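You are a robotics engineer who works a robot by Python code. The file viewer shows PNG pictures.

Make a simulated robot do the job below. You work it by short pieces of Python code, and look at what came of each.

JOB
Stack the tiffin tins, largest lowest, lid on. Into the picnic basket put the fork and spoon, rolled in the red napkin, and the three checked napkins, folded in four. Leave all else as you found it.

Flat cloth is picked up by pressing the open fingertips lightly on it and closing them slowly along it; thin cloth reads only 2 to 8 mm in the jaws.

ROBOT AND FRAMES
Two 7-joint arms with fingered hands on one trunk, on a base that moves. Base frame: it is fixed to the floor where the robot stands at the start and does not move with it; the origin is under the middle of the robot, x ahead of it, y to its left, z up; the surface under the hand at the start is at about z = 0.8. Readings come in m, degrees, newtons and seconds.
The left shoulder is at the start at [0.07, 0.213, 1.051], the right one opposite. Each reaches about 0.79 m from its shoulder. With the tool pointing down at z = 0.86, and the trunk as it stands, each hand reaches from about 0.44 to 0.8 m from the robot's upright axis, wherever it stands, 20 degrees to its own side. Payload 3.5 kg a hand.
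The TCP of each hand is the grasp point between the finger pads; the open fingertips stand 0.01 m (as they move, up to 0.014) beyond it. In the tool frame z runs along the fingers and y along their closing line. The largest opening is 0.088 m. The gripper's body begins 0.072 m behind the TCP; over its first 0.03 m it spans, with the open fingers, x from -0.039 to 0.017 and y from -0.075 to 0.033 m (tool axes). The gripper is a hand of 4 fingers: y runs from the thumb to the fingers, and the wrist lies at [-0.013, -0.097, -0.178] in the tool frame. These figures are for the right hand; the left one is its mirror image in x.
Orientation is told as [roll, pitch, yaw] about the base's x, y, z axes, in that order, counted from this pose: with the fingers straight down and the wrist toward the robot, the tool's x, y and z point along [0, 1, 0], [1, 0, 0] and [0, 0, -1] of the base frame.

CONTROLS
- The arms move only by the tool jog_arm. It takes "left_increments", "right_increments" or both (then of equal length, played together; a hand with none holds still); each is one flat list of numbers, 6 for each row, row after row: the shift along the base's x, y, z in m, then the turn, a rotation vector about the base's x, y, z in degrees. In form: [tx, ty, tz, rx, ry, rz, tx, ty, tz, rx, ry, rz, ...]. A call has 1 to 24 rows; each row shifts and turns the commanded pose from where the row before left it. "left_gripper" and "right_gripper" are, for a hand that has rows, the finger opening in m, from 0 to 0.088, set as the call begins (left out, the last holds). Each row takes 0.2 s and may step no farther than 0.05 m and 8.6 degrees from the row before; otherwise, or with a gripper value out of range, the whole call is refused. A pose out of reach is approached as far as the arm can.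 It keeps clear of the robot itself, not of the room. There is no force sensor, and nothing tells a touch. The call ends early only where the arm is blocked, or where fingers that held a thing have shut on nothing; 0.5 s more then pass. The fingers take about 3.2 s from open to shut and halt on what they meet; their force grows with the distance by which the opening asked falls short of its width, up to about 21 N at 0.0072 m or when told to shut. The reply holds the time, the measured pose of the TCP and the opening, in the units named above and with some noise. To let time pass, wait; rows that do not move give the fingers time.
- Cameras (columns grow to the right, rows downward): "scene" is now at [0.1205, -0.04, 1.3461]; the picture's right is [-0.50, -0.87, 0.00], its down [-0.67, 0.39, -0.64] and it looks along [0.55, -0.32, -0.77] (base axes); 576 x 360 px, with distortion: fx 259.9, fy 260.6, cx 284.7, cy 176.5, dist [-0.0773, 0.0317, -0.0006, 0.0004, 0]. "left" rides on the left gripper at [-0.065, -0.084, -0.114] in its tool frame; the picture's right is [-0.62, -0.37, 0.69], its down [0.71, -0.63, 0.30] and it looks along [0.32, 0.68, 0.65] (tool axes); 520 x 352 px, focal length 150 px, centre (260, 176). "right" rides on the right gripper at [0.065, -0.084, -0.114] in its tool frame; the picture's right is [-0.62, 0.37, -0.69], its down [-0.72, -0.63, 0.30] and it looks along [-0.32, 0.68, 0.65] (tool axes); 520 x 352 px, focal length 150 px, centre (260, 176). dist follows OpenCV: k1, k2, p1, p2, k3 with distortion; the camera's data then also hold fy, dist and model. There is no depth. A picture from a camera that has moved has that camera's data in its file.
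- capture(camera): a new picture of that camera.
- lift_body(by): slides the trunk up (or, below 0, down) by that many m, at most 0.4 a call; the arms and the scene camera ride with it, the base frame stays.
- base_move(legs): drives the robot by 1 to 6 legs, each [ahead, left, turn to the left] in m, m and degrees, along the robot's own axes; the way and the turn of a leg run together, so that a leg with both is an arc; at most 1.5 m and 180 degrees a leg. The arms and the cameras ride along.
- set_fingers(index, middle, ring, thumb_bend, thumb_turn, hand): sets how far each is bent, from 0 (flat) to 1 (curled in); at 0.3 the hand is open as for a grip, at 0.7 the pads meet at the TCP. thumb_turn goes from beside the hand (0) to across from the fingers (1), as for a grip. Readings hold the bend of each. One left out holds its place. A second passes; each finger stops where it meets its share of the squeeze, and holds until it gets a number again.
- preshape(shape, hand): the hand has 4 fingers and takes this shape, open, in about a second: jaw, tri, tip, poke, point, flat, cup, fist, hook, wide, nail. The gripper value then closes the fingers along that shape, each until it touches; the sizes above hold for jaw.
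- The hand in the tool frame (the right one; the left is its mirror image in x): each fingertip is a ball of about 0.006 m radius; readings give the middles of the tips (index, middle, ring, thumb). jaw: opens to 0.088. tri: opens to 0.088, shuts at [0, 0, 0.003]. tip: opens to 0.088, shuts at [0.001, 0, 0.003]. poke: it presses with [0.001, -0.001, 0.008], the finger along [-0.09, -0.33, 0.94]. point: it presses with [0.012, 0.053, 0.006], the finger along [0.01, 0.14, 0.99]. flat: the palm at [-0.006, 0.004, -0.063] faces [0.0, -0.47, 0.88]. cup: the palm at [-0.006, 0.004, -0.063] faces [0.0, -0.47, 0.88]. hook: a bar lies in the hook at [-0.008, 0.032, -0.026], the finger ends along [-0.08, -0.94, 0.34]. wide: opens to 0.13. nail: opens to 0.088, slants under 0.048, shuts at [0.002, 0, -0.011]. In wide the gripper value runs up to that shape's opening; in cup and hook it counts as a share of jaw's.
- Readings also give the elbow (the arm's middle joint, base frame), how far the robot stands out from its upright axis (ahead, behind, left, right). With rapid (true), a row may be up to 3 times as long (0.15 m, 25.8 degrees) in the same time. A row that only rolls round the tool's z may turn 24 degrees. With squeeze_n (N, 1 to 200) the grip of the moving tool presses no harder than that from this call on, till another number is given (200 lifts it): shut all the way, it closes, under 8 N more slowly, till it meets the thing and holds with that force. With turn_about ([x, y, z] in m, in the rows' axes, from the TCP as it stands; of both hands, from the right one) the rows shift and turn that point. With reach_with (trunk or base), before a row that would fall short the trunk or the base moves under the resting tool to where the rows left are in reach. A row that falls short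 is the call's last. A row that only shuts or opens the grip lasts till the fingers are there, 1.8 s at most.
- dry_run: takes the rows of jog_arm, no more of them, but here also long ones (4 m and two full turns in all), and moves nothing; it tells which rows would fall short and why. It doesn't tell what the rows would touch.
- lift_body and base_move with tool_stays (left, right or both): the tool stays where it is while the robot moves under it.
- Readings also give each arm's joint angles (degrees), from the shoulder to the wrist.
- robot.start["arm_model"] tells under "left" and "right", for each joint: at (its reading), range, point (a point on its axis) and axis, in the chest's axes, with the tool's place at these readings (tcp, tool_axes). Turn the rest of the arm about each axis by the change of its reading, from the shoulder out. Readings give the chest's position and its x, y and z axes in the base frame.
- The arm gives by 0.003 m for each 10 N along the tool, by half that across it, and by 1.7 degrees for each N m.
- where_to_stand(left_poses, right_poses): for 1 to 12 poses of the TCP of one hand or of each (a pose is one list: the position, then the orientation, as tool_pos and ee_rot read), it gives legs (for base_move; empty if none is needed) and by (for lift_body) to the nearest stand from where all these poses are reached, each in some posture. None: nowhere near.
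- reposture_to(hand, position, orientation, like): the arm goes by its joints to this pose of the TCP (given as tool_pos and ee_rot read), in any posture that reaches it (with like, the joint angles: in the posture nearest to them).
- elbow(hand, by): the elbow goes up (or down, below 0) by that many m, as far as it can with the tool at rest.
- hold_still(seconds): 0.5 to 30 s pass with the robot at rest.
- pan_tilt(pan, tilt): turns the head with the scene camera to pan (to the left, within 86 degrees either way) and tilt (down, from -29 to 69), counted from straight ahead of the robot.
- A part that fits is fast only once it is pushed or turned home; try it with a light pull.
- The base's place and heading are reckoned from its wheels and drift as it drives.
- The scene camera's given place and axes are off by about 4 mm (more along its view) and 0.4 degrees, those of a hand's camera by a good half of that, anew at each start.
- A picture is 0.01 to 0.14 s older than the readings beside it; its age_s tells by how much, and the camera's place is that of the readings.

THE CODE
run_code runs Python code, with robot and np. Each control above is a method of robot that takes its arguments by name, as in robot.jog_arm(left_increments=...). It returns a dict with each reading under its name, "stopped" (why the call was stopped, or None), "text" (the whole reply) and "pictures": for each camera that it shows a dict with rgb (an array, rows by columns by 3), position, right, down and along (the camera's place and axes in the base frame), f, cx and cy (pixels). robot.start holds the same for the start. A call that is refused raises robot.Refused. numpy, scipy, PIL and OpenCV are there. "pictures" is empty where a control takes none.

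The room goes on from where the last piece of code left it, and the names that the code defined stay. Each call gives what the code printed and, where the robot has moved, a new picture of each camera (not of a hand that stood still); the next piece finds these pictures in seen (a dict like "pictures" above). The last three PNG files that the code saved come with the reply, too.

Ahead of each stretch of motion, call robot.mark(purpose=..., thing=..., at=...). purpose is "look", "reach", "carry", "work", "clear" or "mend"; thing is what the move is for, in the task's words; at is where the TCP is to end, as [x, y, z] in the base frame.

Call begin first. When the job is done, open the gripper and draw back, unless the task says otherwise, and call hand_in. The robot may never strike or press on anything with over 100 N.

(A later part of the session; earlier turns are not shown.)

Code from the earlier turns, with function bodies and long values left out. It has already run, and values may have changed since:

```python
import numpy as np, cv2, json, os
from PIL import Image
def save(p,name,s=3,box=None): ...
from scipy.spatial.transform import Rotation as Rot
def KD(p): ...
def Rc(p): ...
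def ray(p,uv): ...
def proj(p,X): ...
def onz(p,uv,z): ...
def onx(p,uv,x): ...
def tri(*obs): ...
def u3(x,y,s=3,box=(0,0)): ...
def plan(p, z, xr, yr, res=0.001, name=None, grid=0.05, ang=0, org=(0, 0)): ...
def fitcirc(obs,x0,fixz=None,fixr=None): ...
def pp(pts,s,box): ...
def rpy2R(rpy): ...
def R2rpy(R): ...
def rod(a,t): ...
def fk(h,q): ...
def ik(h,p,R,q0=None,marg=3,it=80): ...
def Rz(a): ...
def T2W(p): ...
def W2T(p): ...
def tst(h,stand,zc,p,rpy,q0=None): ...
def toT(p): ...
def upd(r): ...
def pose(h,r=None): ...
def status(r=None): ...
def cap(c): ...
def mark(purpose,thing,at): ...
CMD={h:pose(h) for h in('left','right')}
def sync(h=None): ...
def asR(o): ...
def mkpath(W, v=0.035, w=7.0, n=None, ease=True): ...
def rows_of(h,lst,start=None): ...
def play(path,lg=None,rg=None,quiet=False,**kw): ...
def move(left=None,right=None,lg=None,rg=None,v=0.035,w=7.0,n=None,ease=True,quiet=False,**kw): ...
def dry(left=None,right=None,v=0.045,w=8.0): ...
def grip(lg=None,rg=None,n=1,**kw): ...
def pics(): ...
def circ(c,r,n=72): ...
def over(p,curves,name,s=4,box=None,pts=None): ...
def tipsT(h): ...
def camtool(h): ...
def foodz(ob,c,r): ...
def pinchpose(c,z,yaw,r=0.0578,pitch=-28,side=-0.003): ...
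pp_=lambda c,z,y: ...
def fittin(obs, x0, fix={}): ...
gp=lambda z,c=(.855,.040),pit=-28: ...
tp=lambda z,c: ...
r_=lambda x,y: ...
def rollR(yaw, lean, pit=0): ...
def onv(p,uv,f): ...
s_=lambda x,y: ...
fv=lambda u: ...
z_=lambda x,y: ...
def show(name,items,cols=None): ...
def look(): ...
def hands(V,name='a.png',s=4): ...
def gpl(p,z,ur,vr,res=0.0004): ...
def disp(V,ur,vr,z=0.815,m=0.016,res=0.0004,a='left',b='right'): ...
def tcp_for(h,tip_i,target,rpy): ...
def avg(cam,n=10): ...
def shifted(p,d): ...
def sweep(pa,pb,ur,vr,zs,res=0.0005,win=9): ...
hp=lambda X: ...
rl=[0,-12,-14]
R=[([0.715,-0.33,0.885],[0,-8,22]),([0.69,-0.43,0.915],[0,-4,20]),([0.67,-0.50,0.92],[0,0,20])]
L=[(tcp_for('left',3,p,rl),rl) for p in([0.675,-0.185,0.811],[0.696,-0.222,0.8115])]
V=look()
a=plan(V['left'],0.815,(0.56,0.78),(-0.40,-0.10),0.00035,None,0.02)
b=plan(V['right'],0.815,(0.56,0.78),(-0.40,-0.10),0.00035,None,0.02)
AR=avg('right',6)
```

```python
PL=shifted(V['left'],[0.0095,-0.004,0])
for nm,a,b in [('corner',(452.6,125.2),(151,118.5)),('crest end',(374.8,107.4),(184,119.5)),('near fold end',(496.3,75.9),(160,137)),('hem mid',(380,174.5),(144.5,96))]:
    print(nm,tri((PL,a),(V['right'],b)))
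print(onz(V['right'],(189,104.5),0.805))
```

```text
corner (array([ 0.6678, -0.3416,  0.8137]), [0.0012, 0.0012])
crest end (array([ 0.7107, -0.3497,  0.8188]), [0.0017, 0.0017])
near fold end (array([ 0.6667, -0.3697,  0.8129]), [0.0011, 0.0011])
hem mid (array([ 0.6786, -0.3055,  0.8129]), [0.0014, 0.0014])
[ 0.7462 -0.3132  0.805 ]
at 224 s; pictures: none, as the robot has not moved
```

```python
rr=[0,-14,2]
mark('mend','red napkin',[0.72,-0.33,0.82])
p=CMD['left'][0]
L=[(p+[-0.004,0.006,0.03],None),([0.67,-0.17,0.872],[0,-4,-6]),([0.635,-0.148,0.872],[0,0,0])]
R=[([0.672,-0.47,0.915],[0,-2,17]),([0.68,-0.385,0.885],[0,-9,8]),(tcp_for('right',3,[0.657,-0.328,0.835],rr),rr)]
move(left=L,right=R,v=0.04)
R=[(tcp_for('right',3,p,rr),rr) for p in([0.658,-0.326,0.8115],)]
move(right=R,n=3)
R=[(tcp_for('right',3,p,rr),rr) for p in([0.675,-0.327,0.8115],[0.695,-0.332,0.813])]
move(right=R,n=5)
print(tipsT('right'))
V=look()
show('a.png',[(V['left'],(280,0,520,200),4),(V['right'],(120,120,340,320),4)])
```

```text
left rows 6 at [ 0.6349 -0.1484  0.8723] [-0.   0.1  0.1] w 0.0689 err [-0.1 -0.4  0.3] 0.1 t 225.4
right rows 6 at [ 0.6866 -0.3261  0.8441] [  0.2 -14.1   2. ] w 0.049 err [-0.6  0.8 -0.6] 0.2 t 225.4
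right rows 3 at [ 0.6867 -0.3242  0.8216] [  0.2 -14.    2.1] w 0.0486 err [-1.6  0.6  0.4] 0.2 t 226.5
right rows 5 at [ 0.7243 -0.3293  0.8223] [  0.1 -14.    2.1] w 0.0473 err [-0.9  0.5 -0.5] 0.2 t 228.0
[[ 0.7536 -0.3208  0.8264]
 [ 0.7545 -0.3358  0.8261]
 [ 0.7084 -0.3503  0.8654]
 [ 0.6965 -0.3308  0.8117]]
at 228 s; pictures: scene, right, left, a.png
```

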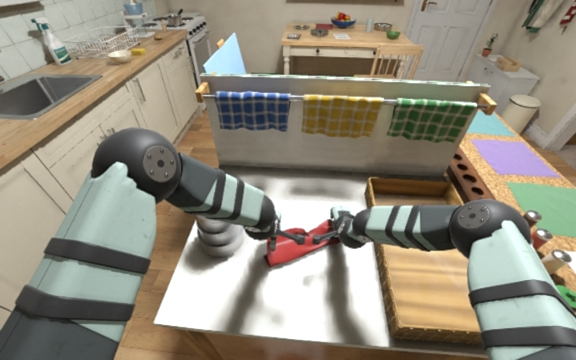

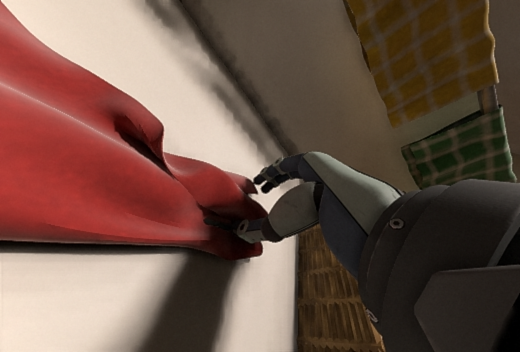

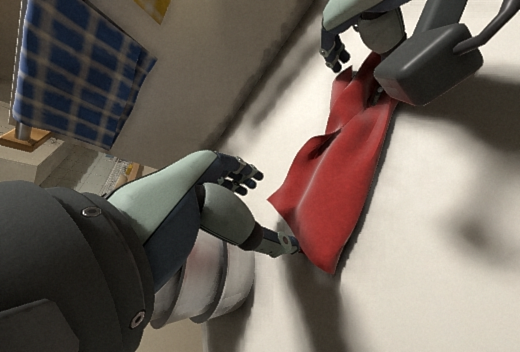

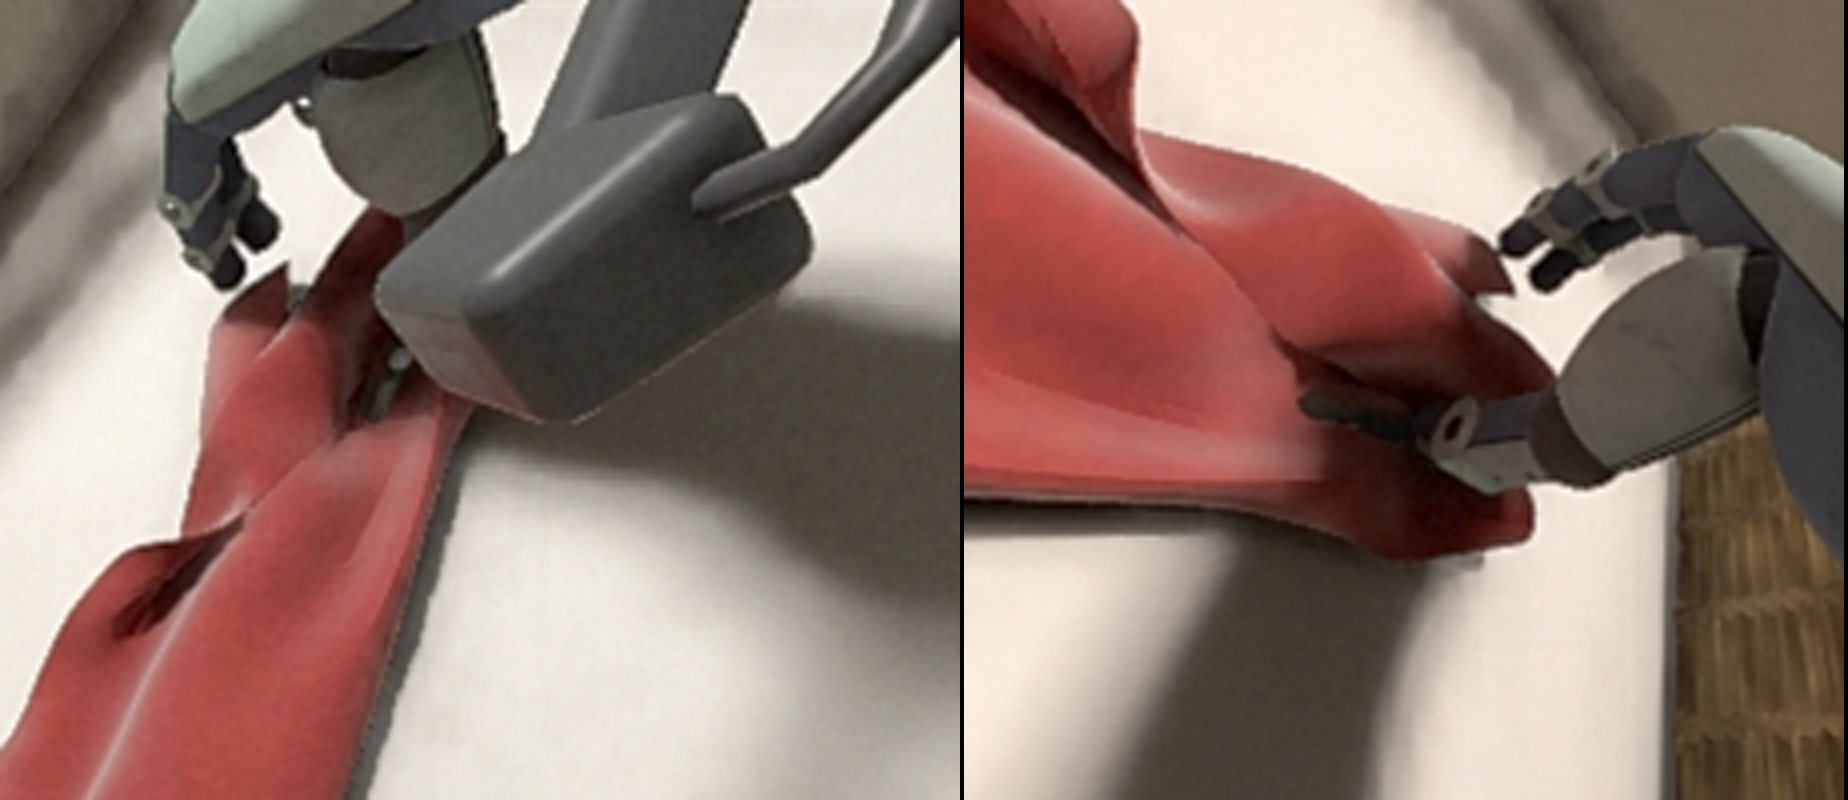

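```python
mark('mend','red napkin',[0.715,-0.335,0.86])
p=CMD['right'][0]
move(right=[(p+[-0.004,-0.002,0.025],None),(p+[-0.01,-0.01,0.05],[0,-6,10])],n=4)
V=look()
show('a.png',[(V['left'],(240,0,460,300),3.3),(V['right'],(0,40,320,340),3.3)])
a=plan(V['left'],0.815,(0.56,0.80),(-0.40,-0.08),0.00036,None,0.02)
b=plan(V['right'],0.815,(0.56,0.80),(-0.40,-0.08),0.00036,None,0.02)
Image.fromarray(np.hstack([a,b])).save('p1.png')
```

```text
right rows 4 at [ 0.7143 -0.3395  0.8725] [ 0.3 -6.2 10. ] w 0.0504 err [-0.9  0.4 -0.3] 0.4 t 229.3
at 229 s; pictures: scene, right, a.png, p1.png
```

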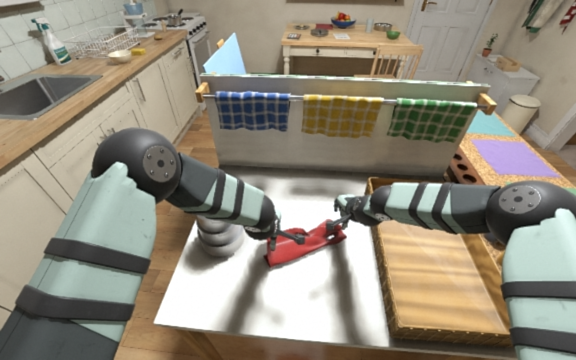

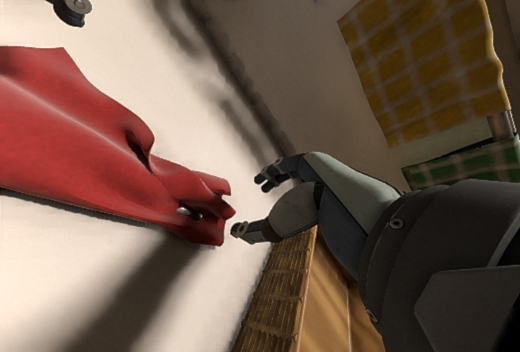

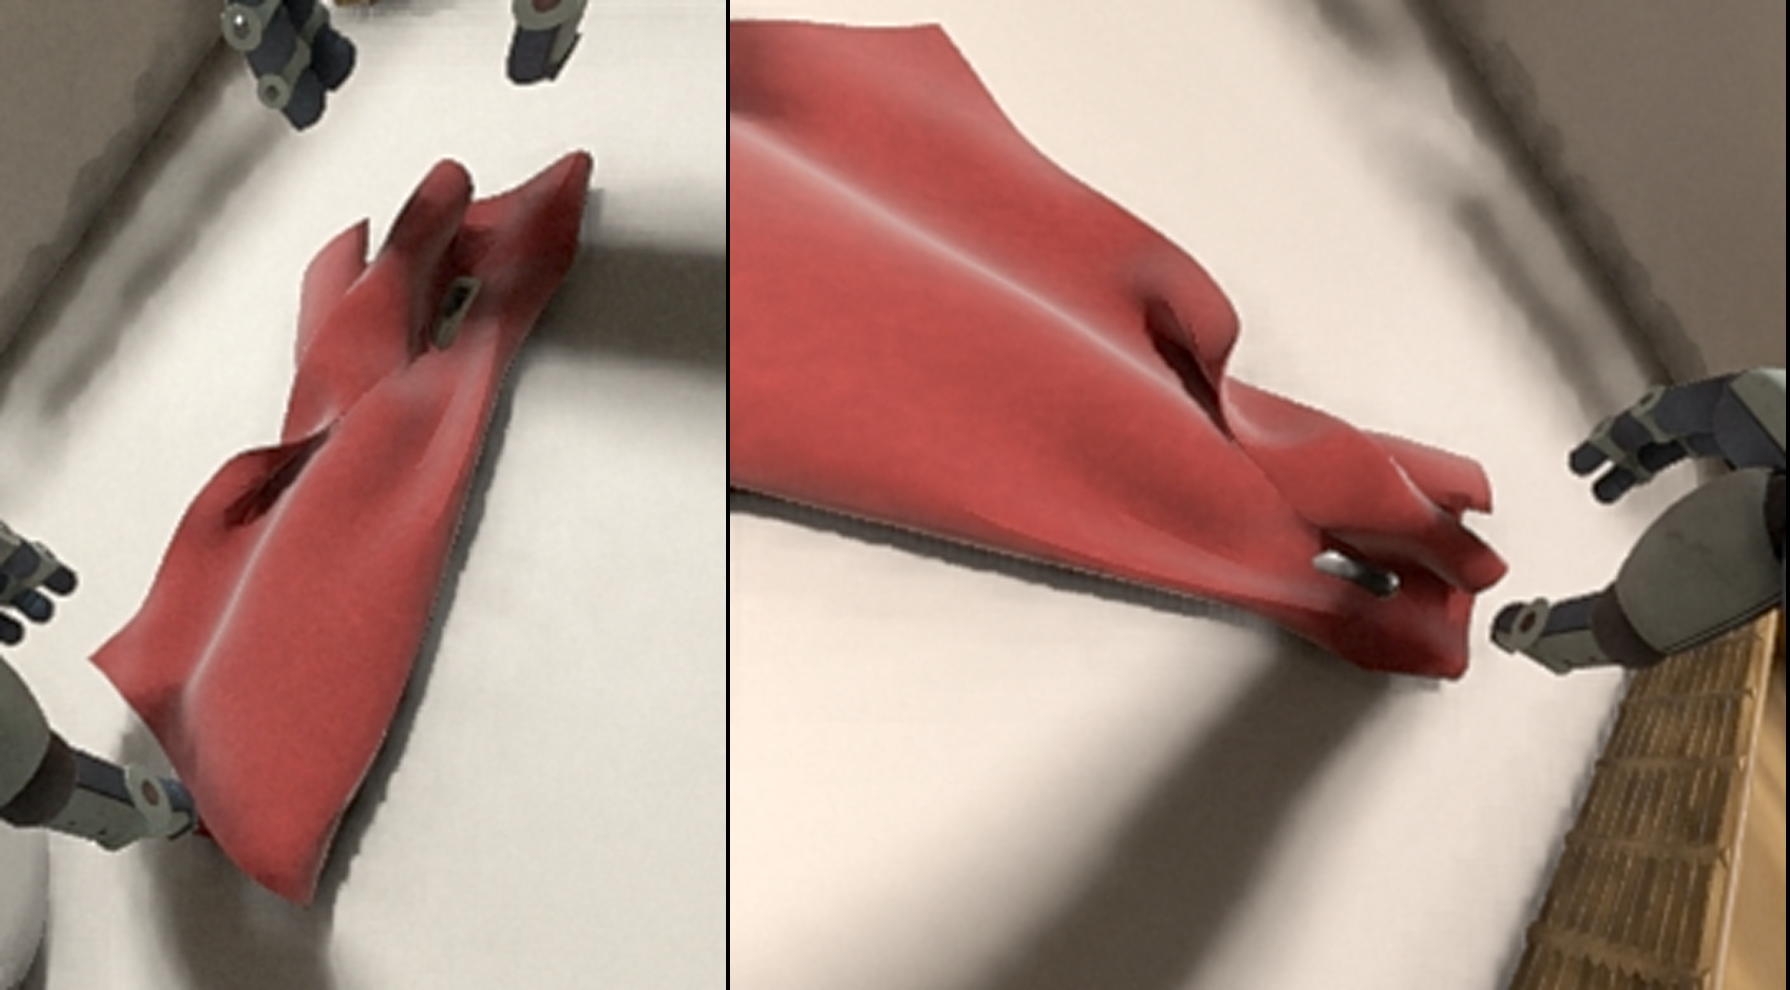

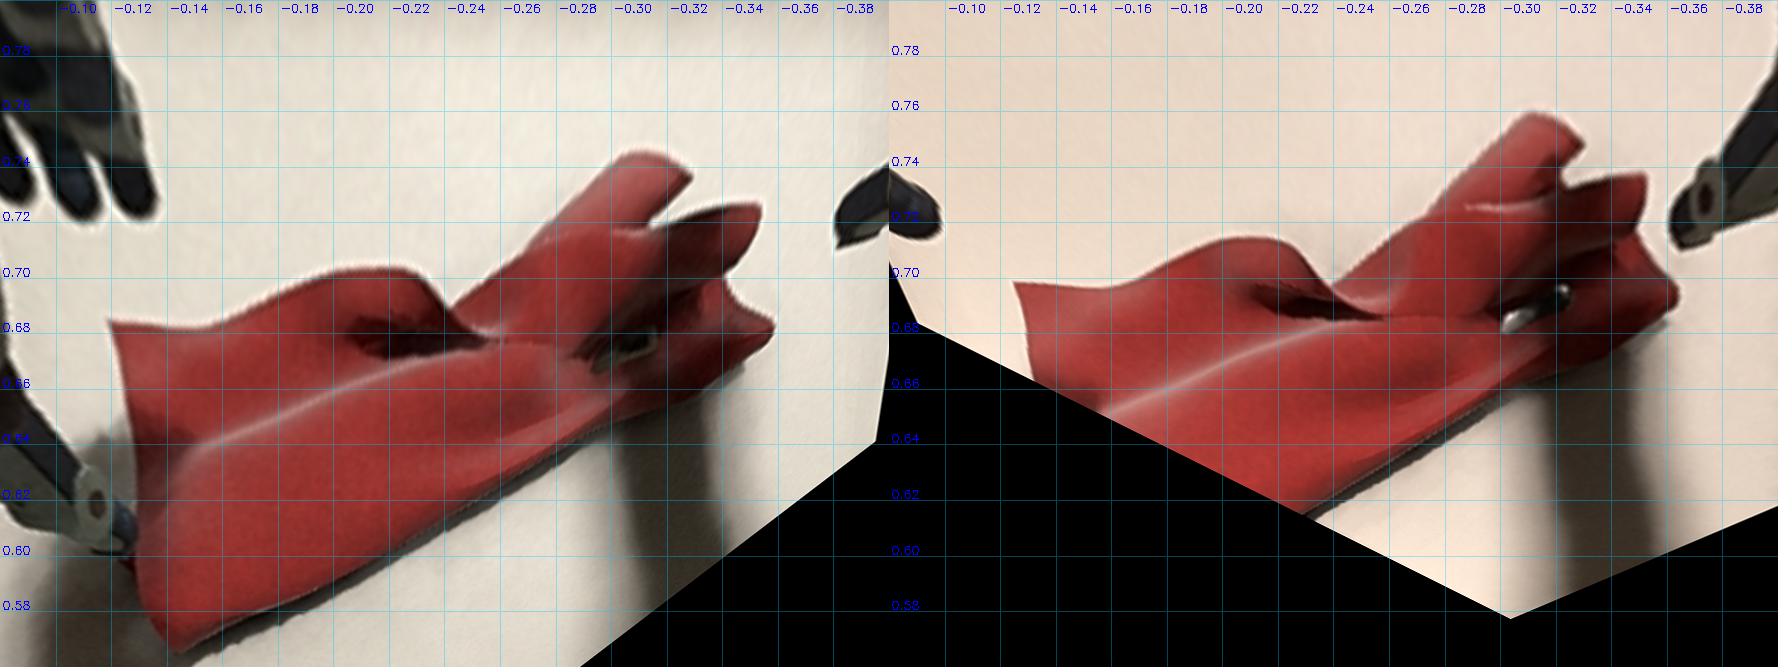

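```python
rl=[0,0,-70]
mark('mend','red napkin',[0.698,-0.208,0.81])
L=[([0.67,-0.185,0.868],[0,0,-40]),([0.697,-0.208,0.84],[0,0,-68]),([0.6975,-0.208,0.828],rl)]
dry(left=L)
move(left=L,lg=0.056,w=8)
status();print(tipsT('left'))
V=look()
a=plan(V['left'],0.806,(0.60,0.78),(-0.34,-0.10),0.0003,None,0.02)
b=plan(V['right'],0.806,(0.60,0.78),(-0.34,-0.10),0.0003,None,0.02)
Image.fromarray(np.hstack([a,b])).save('p1.png')
```

```text
every row is in reach
left fingertips at the last pose, as now bent (base frame): [[0.652, -0.37, 0.825], [0.665, -0.368, 0.825], [0.679, -0.365, 0.828], [0.642, -0.288, 0.826]]
left rows 10 at [ 0.6974 -0.2091  0.8272] [  0.1   0.2 -69.9] w 0.0546 err [-0.1 -1.1 -0.8] 0.2 t 232.5
t 232.5 stopped None base [ 0.0771 -0.2227] 0.0 zc 1.1688
  left [ 0.6974 -0.2091  0.8272] [  0.1   0.2 -69.9] w 0.0546 jaw q [95.1, -1.2, 18.2, 48.2, -18.9, -31.5, -57.2] elb [ 0.44 -0.03  1.17]
  right [ 0.7143 -0.3398  0.8725] [ 0.3 -6.3  9.9] w 0.0504 tri q [107.8, 16.9, 39.2, 83.8, 23.4, 16.0, -31.2] elb [ 0.43 -0.51  1.24]
[[ 0.7039 -0.2419  0.8242]
 [ 0.7177 -0.2372  0.8236]
 [ 0.7309 -0.2327  0.8265]
 [ 0.6852 -0.177   0.825 ]]
at 233 s; pictures: scene, left, p1.png
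```

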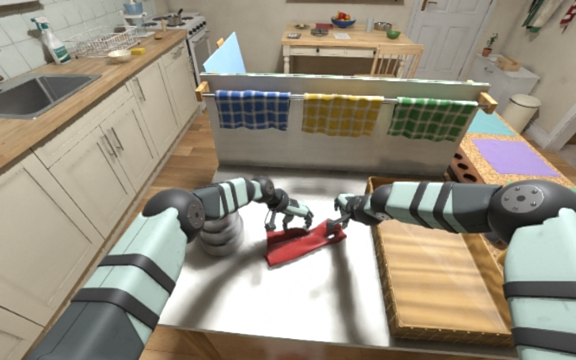

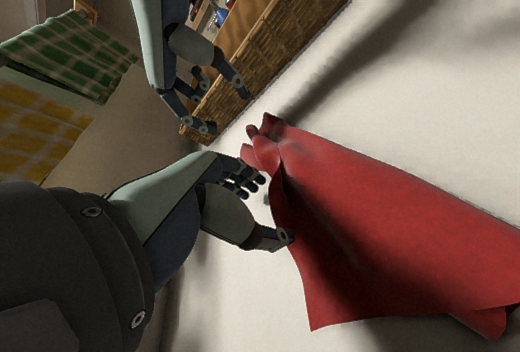

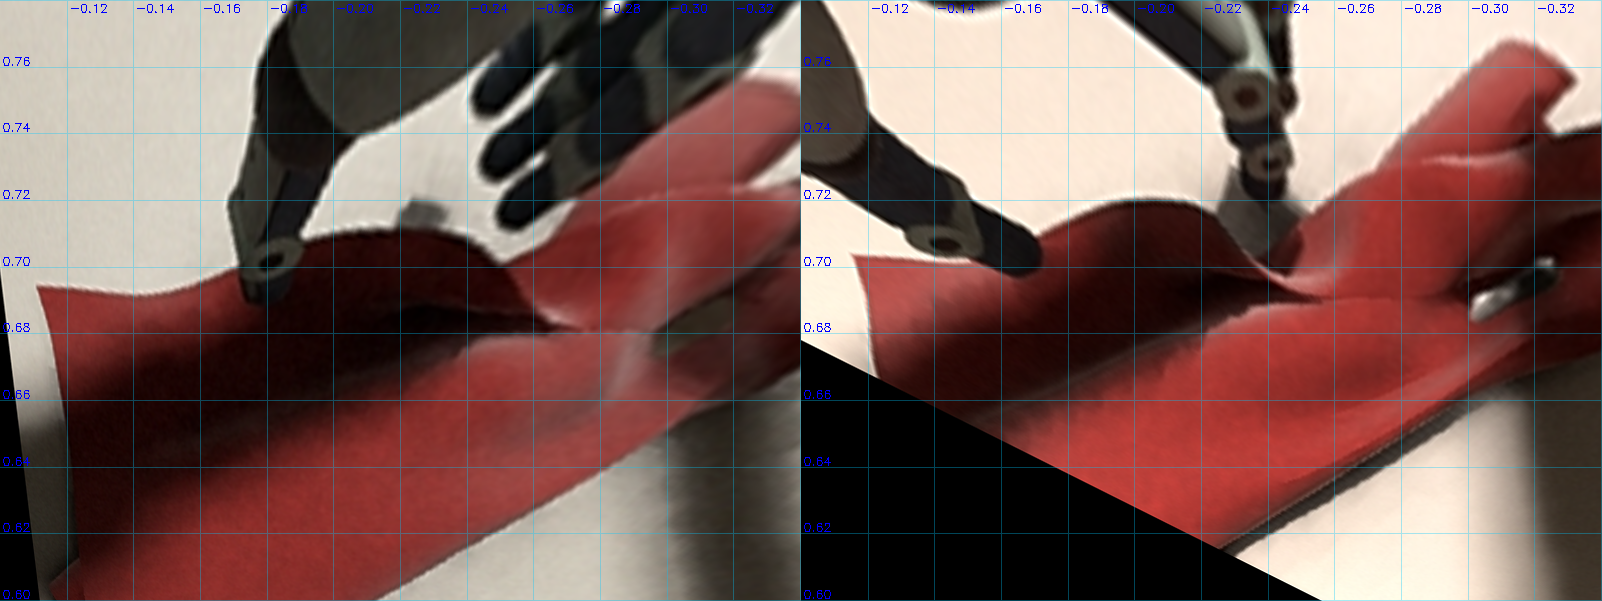

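```python
save(V['left'],'l.png',6,(380,240,520,352))
d=np.array([np.cos(np.radians(-70)),np.sin(np.radians(-70)),0])
p0=np.array([0.6895,-0.2085,0.8093])
move(left=[(p0+[0.001,0,0.008],None),(p0,None)],n=3)
mark('work','red napkin',p0+d*0.02)
move(left=[(p0+d*0.018,None)],lg=0.018,n=7,ease=False,squeeze_n=10)
print(tipsT('left'))
V=look()
show('a.png',[(V['left'],(200,100,380,280),5),(V['right'],(60,60,260,240),5)])
```

```text
left rows 3 at [ 0.6899 -0.2092  0.8094] [  0.1   0.1 -69.9] w 0.0546 err [ 0.4 -0.7  0.1] 0.2 t 233.5
left rows 7 at [ 0.6957 -0.2267  0.8097] [  0.1   0.2 -70. ] w 0.0161 err [ 0.1 -1.3  0.4] 0.2 t 235.3
[[ 0.6958 -0.2415  0.8053]
 [ 0.7093 -0.2364  0.8056]
 [ 0.7221 -0.2328  0.81  ]
 [ 0.6912 -0.2132  0.8086]]
at 235 s; pictures: scene, left, l.png, a.png
```

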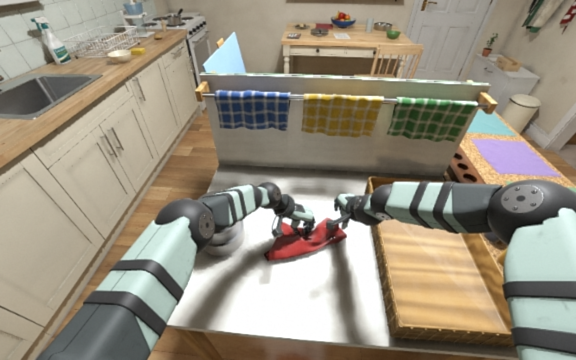

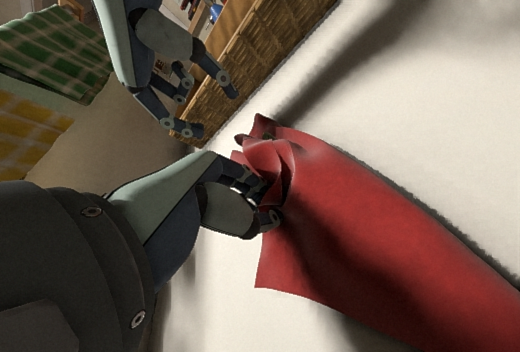

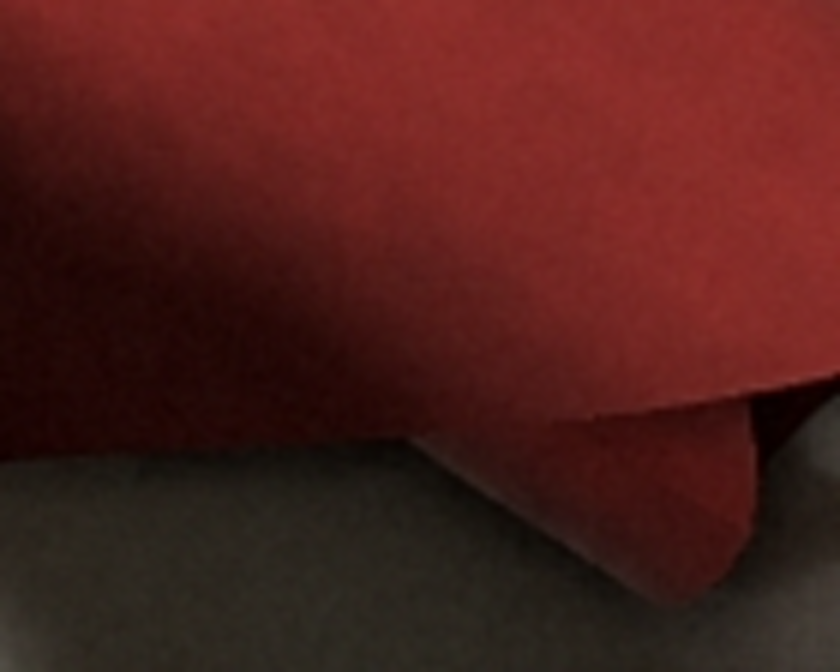

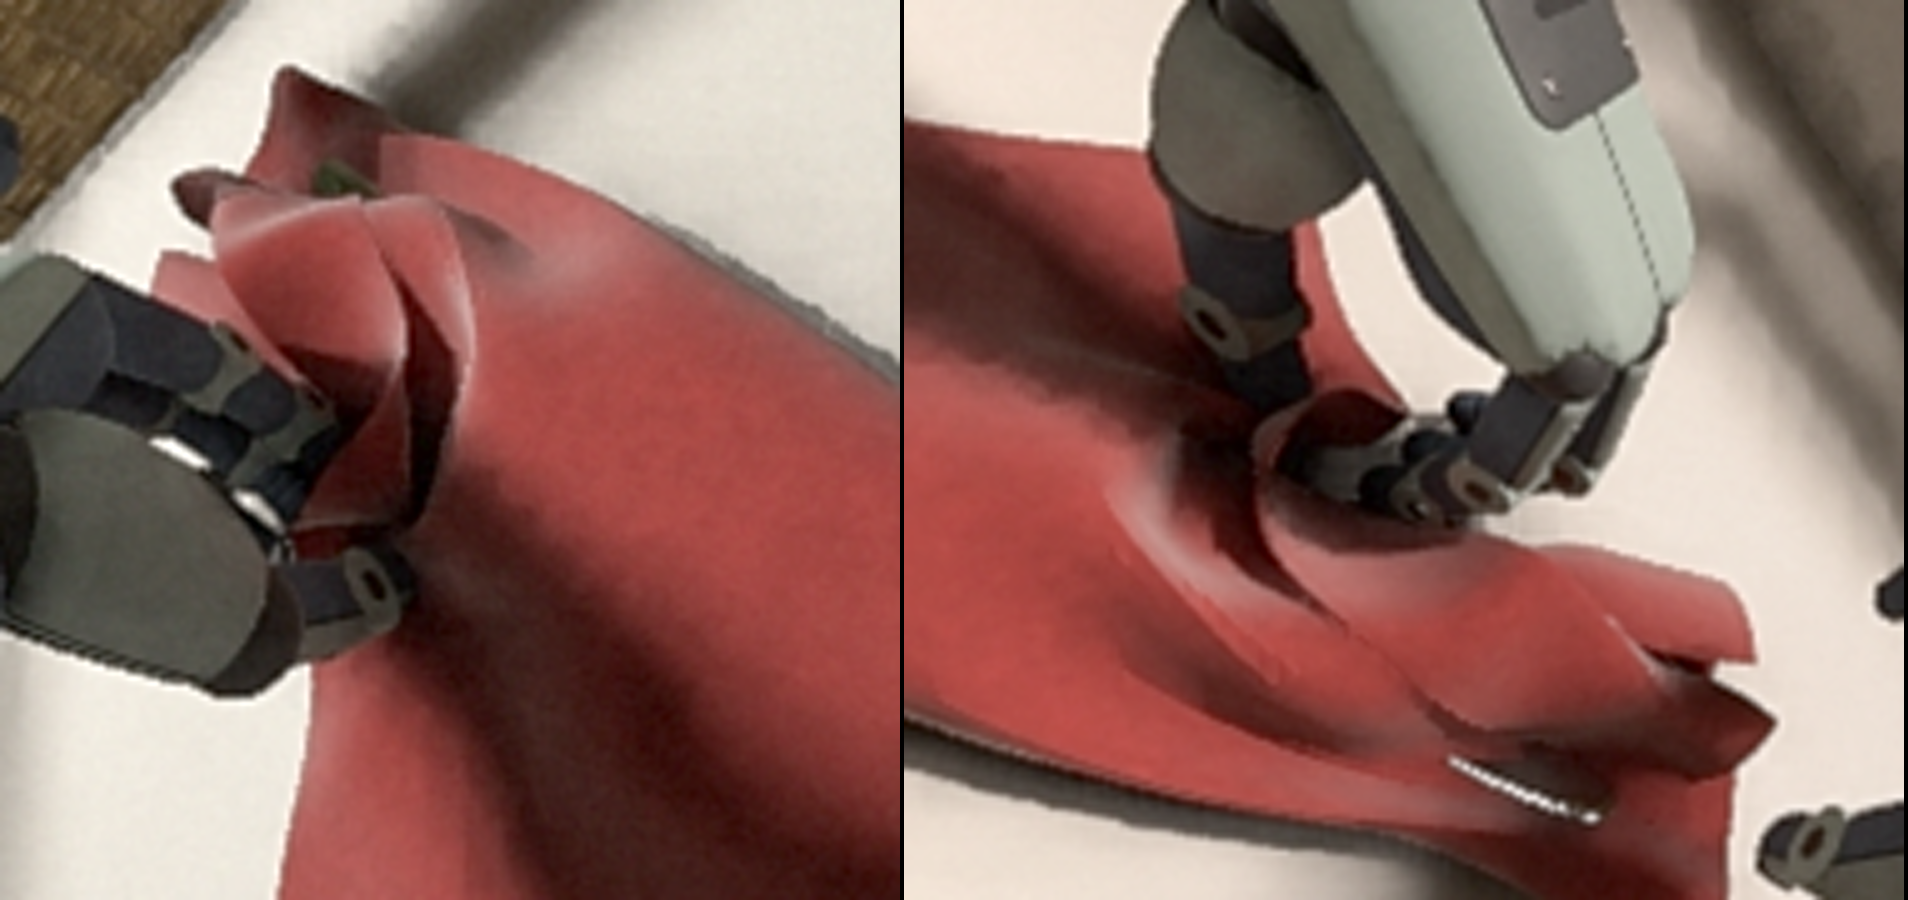

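```python
move(left=[(p0+d*0.021+[0,0,0.0005],None)],lg=0,n=7,ease=False,squeeze_n=10)
print(tipsT('left'))
mark('mend','red napkin',[0.68,-0.225,0.86])
move(left=[([0.692,-0.228,0.835],None),([0.680,-0.226,0.858],None)],n=4)
print(tipsT('left'))
V=look()
show('a.png',[(V['left'],(160,60,460,352),3),(V['right'],(0,20,300,312),3)])
```

```text
left rows 7 at [ 0.6971 -0.2287  0.8102] [  0.2   0.3 -70. ] w 0.0 err [ 0.4 -0.4  0.4] 0.4 t 239.6
[[ 0.6922 -0.2337  0.8068]
 [ 0.7067 -0.2273  0.8057]
 [ 0.718  -0.2181  0.8104]
 [ 0.6938 -0.2217  0.808 ]]
left rows 4 at [ 0.6799 -0.2269  0.8582] [  0.2   0.2 -69.8] w 0.0 err [-0.1 -0.9  0.2] 0.3 t 240.8
[[ 0.675  -0.232   0.8548]
 [ 0.6895 -0.2255  0.8537]
 [ 0.7008 -0.2162  0.8584]
 [ 0.6766 -0.2199  0.856 ]]
at 241 s; pictures: scene, left, a.png
```

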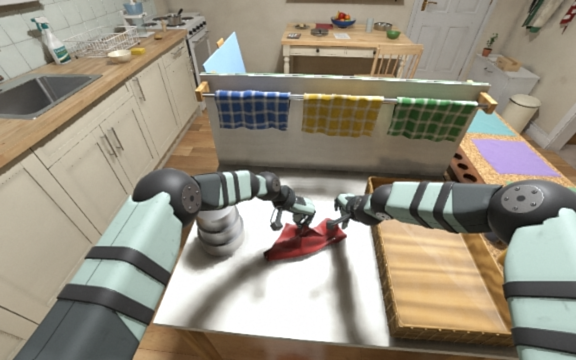

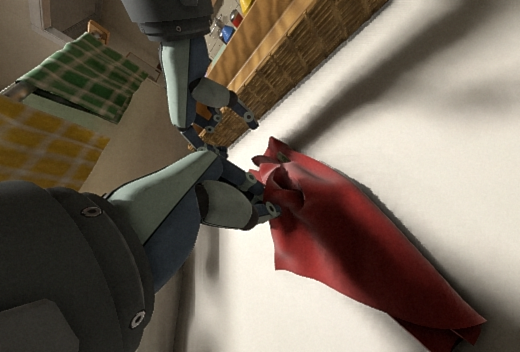

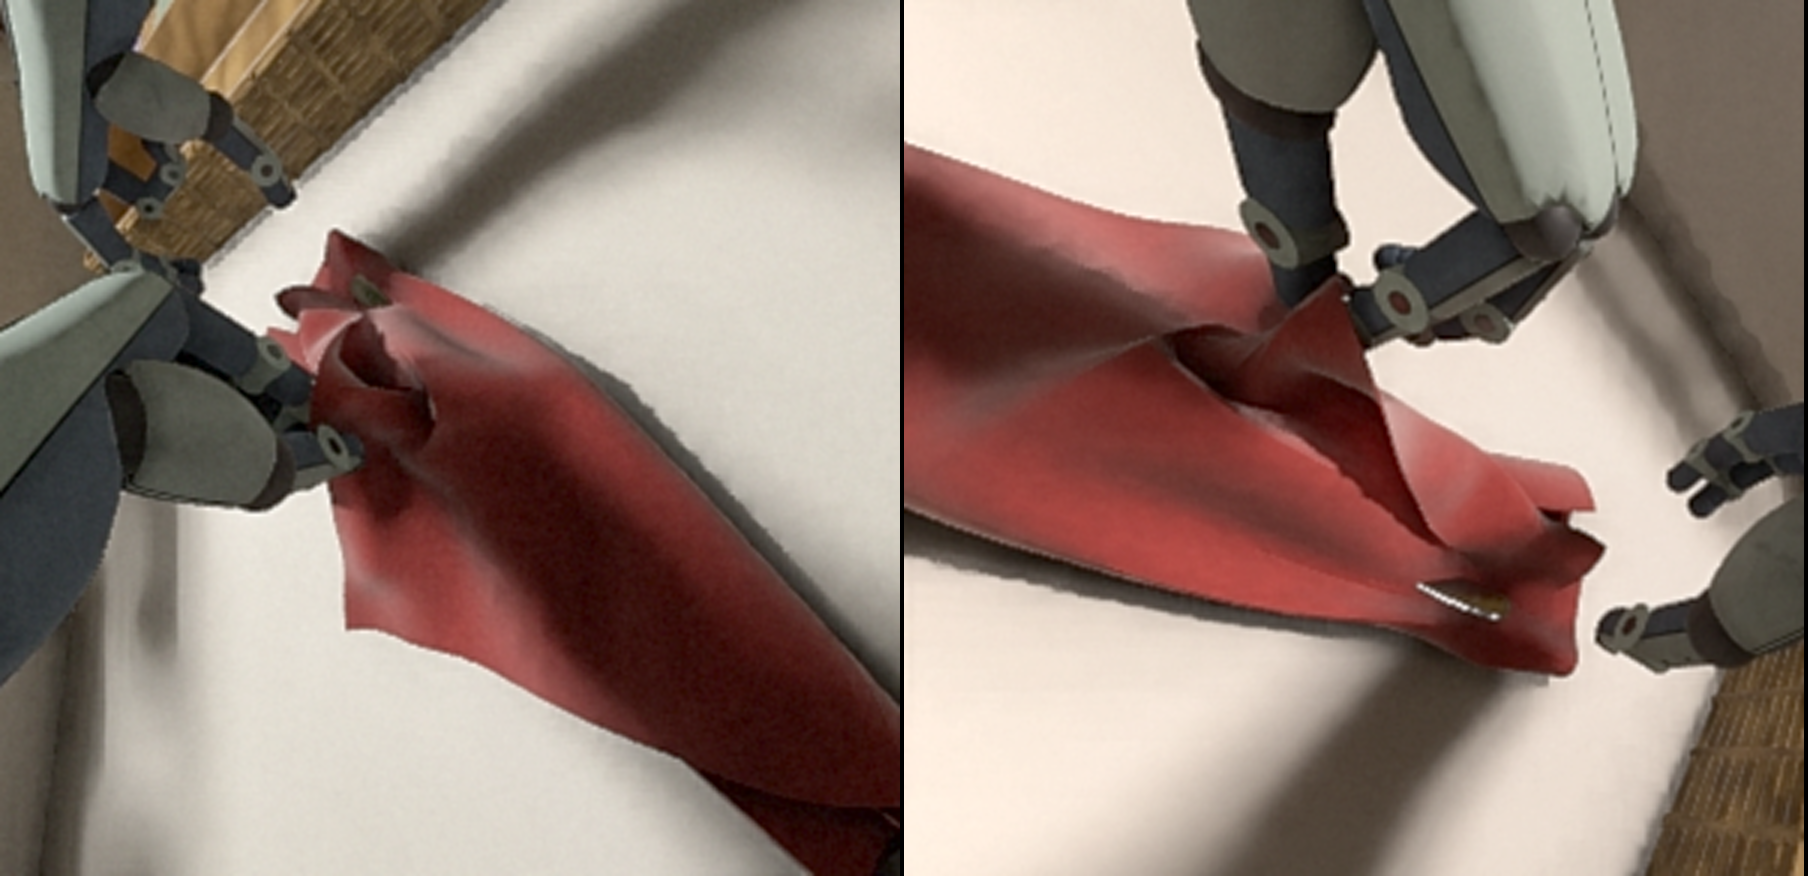

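```python
mark('mend','red napkin',[0.655,-0.235,0.90])
move(left=[([0.668,-0.228,0.885],None),([0.655,-0.232,0.905],None)],n=5)
V=look()
show('a.png',[(V['left'],(200,60,520,352),3),(V['right'],(0,20,300,312),3)])
save(V['scene'],'s.png',9,(250,190,370,280))
```

```text
left rows 5 at [ 0.6552 -0.2332  0.9051] [  0.1   0.2 -70.2] w 0.0 err [ 0.2 -1.2  0.1] 0.3 t 242.2
at 242 s; pictures: scene, left, a.png, s.png
```

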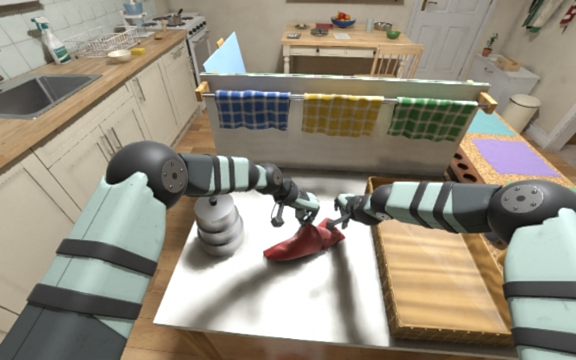

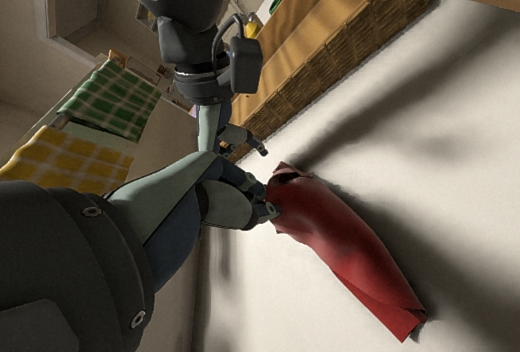

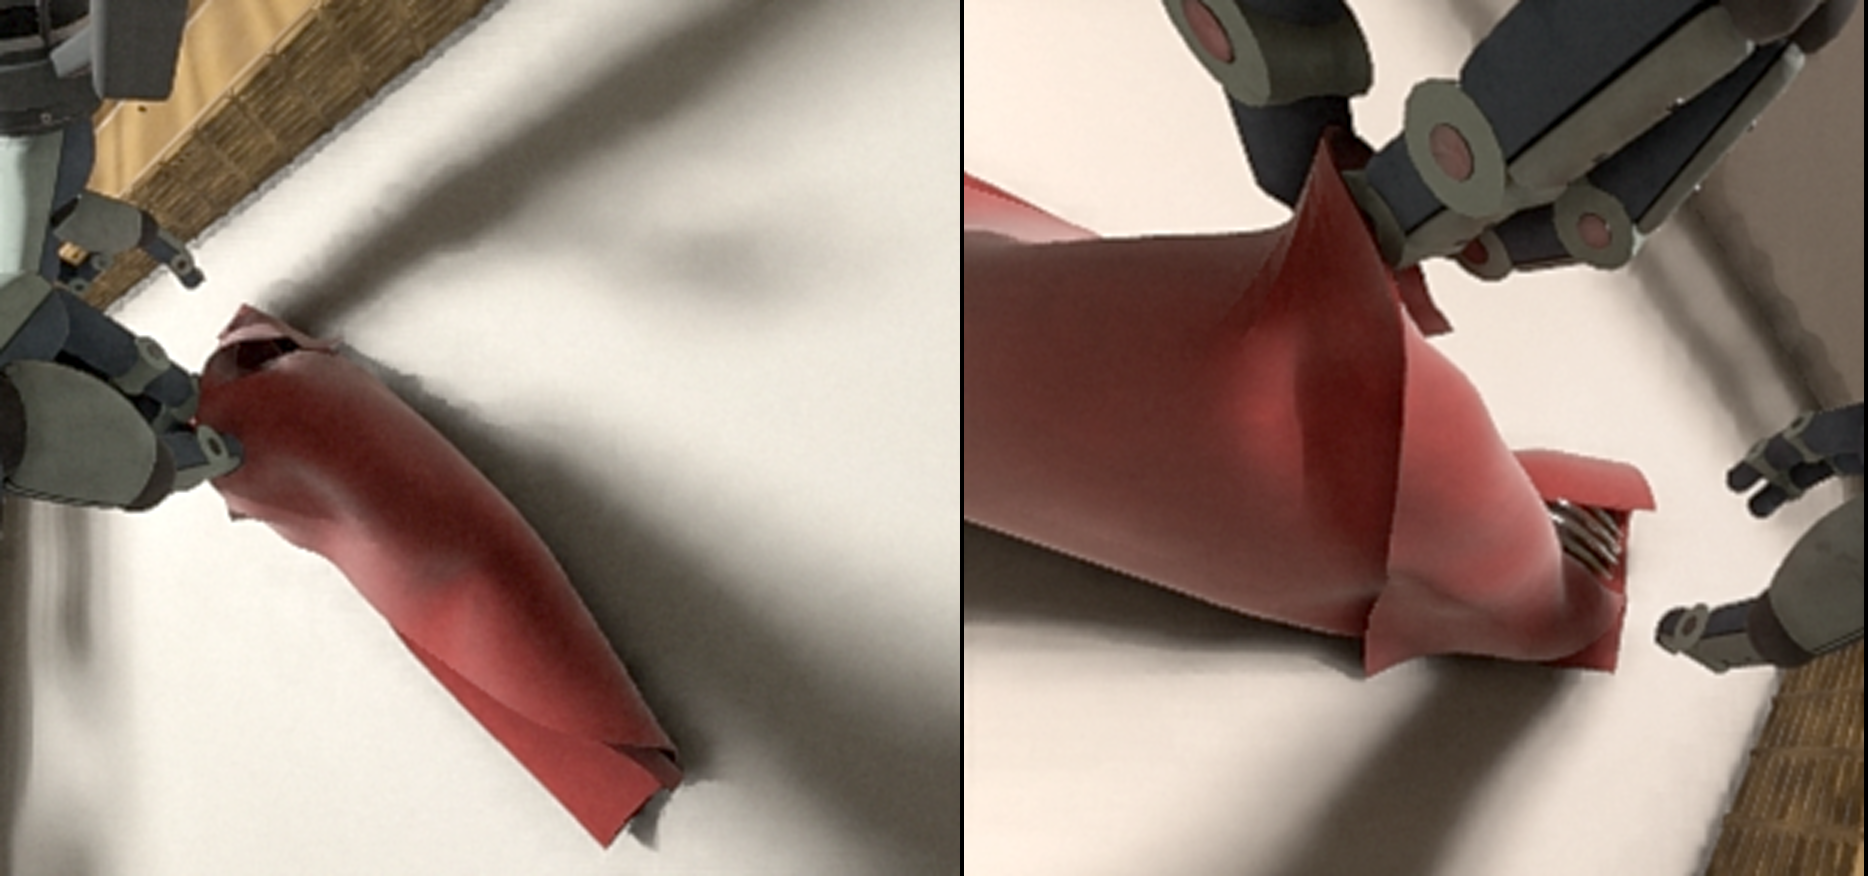

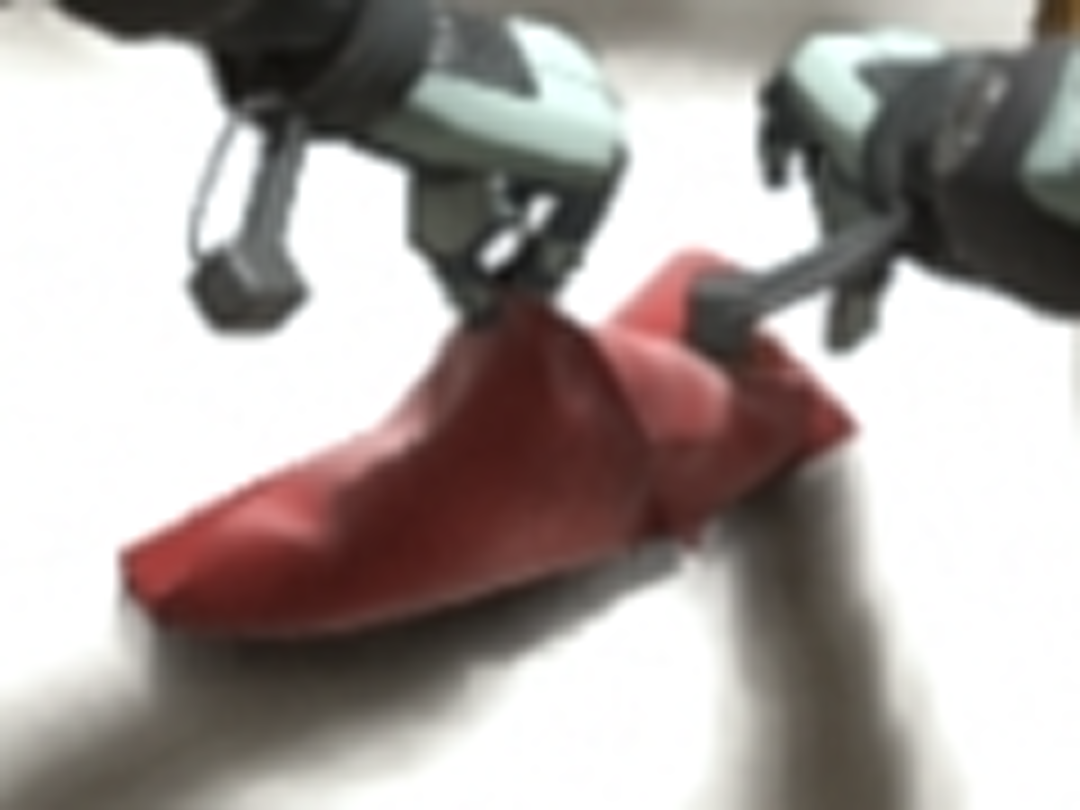

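```python
AS=avg('scene',8);AS['rgb']=AS['rgb'].astype('u1');AR=avg('right',6);AR['rgb']=AR['rgb'].astype('u1');AL=avg('left',6);AL['rgb']=AL['rgb'].astype('u1')
for nm,a,b in [('corner',(134.3,245.3),(326.9,250.6)),('hem mid',(141.3,214),(322.2,240)),('near end',(217.5,243),(345,238))]:
    print(nm,tri((AR,a),(AS,b)))
show('a.png',[(AL,(250,145,330,225),10),(AR,(110,130,250,260),7)])
status()
```

```text
corner (array([ 0.6402, -0.3042,  0.8053]), [0.0001, 0.0001])
hem mid (array([ 0.6467, -0.2868,  0.848 ]), [0.0005, 0.0005])
near end (array([ 0.6973, -0.3648,  0.7967]), [0.0026, 0.0026])
t 242.2 stopped None base [ 0.0771 -0.2227] 0.0 zc 1.1688
  left [ 0.6552 -0.2332  0.9051] [  0.1   0.2 -70.2] w 0.0 jaw q [114.6, -1.8, 18.1, 72.9, -18.2, -23.4, -53.2] elb [ 0.43 -0.03  1.27]
  right [ 0.7144 -0.34    0.8725] [ 0.3 -6.2  9.9] w 0.0504 tri q [107.8, 16.9, 39.2, 83.8, 23.4, 15.9, -31.2] elb [ 0.43 -0.51  1.24]
at 242 s; pictures: a.png
```

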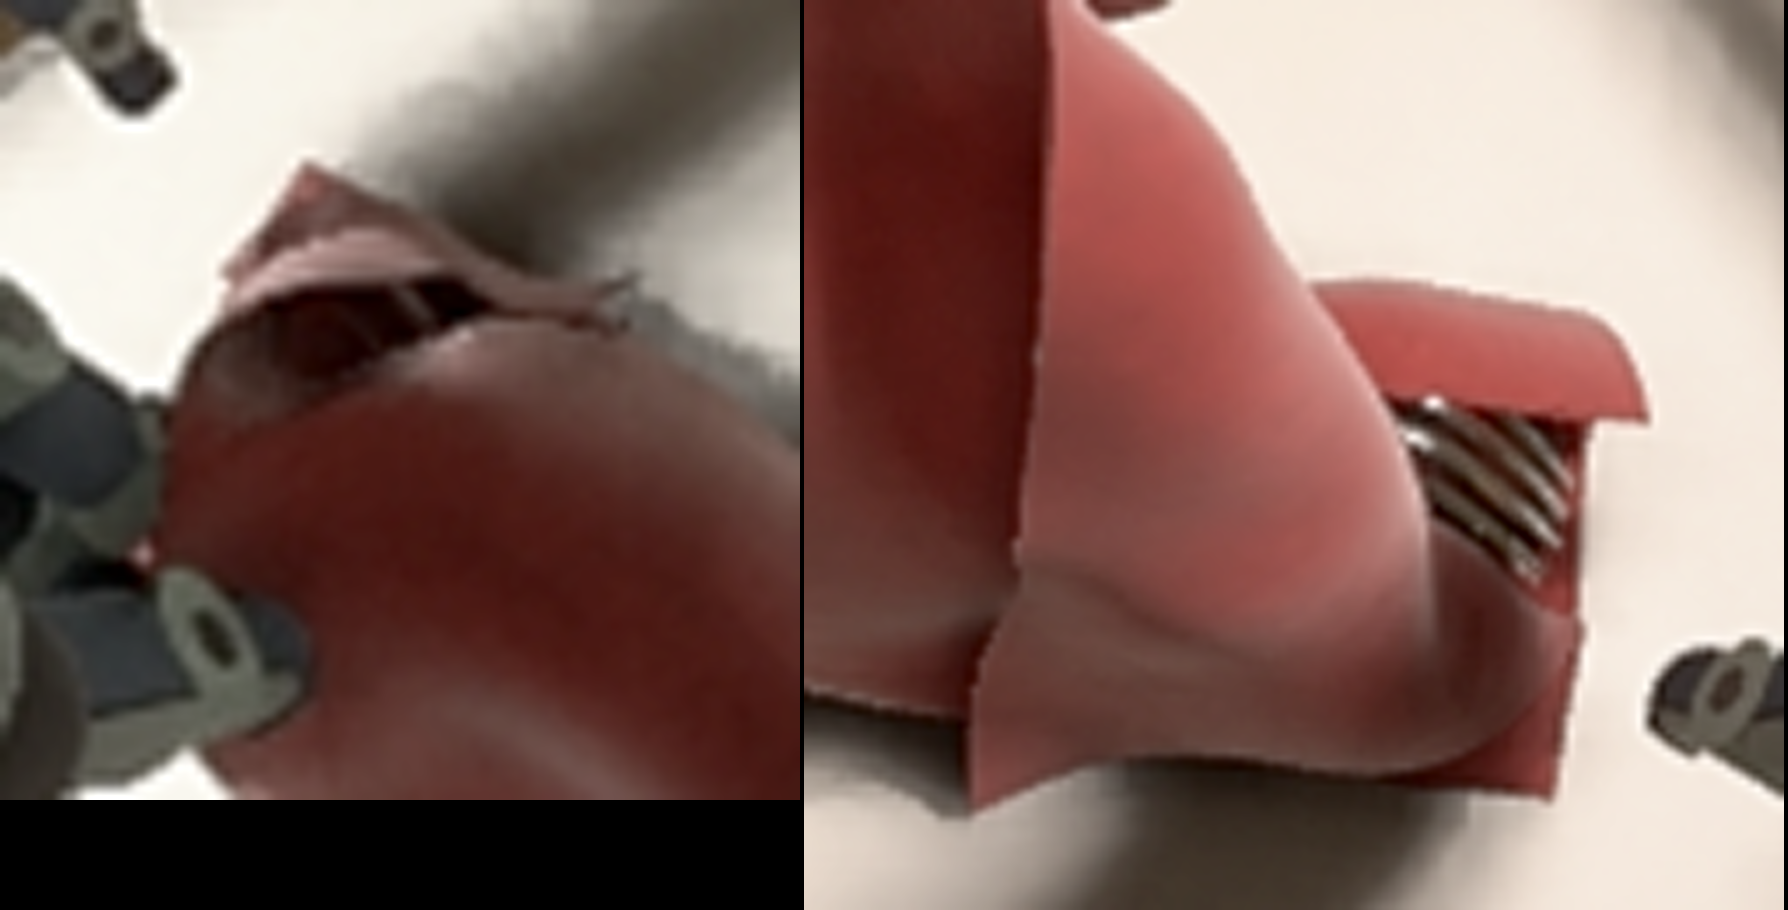

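```python
def leanR(yaw,lean,pit=0):
    a=np.radians(yaw);l=np.radians(lean)
    y=np.array([np.cos(a),np.sin(a),0]);z=np.cos(l)*np.array([0,0,-1.])+np.sin(l)*np.array([np.sin(a),-np.cos(a),0])
    R=np.stack([np.cross(y,z),y,z],1)
    return R@Rot.from_euler('x',pit,degrees=True).as_matrix()
print(np.round(rpy2R([0,0,0]),2),np.round(leanR(0,0),2))
for yaw,lean in[(65,40),(65,25),(55,25),(75,30)]:
    R=leanR(yaw,lean);S=np.array([0.646,-0.313,0.819])
    print(yaw,lean,R2rpy(R),'cam',S+R@[0.065,-0.084,-0.114],'wrist',S+R@[-0.013,-0.097,-0.178],'knuckle',S+R@[0,0.05,-0.06])
    dry(right=[([0.66,-0.35,0.875],leanR(35,lean/2)),(S-0.04*R[:,2],R),(S,R)])
```

```text
[[ 0.  1.  0.]
 [ 1.  0.  0.]
 [ 0.  0. -1.]] [[ 0.  1.  0.]
 [ 1.  0.  0.]
 [ 0.  0. -1.]]
65 40 [-40.   0.  65.] cam [ 0.499  -0.3371  0.8645] wrist [ 0.5103 -0.3568  0.9637] knuckle [ 0.6322 -0.2514  0.865 ]
every row is in reach
right fingertips at the last pose, as now bent (base frame): [[0.594, -0.395, 0.812], [0.603, -0.401, 0.821], [0.564, -0.419, 0.868], [0.563, -0.449, 0.816]]
65 25 [-25.  -0.  65.] cam [ 0.5134 -0.3439  0.8948] wrist [ 0.5475 -0.3741  0.9858] knuckle [ 0.6441 -0.257   0.8734]
every row is in reach
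right fingertips at the last pose, as now bent (base frame): [[0.593, -0.394, 0.813], [0.603, -0.401, 0.819], [0.575, -0.427, 0.87], [0.562, -0.448, 0.816]]
55 25 [-25.   0.  55.] cam [ 0.5101 -0.3204  0.8948] wrist [ 0.5384 -0.3561  0.9858] knuckle [ 0.6539 -0.2575  0.8734]
every row is in reach
right fingertips at the last pose, as now bent (base frame): [[0.598, -0.397, 0.813], [0.606, -0.406, 0.819], [0.574, -0.426, 0.87], [0.558, -0.445, 0.816]]
75 30 [-30.   0.  75.] cam [ 0.5148 -0.3648  0.8852] wrist [ 0.5458 -0.3866  0.9797] knuckle [ 0.63   -0.2569  0.871 ]
every row is in reach
right fingertips at the last pose, as now bent (base frame): [[0.588, -0.392, 0.813], [0.599, -0.397, 0.82], [0.572, -0.425, 0.87], [0.567, -0.451, 0.816]]
at 242 s; pictures: scene
```

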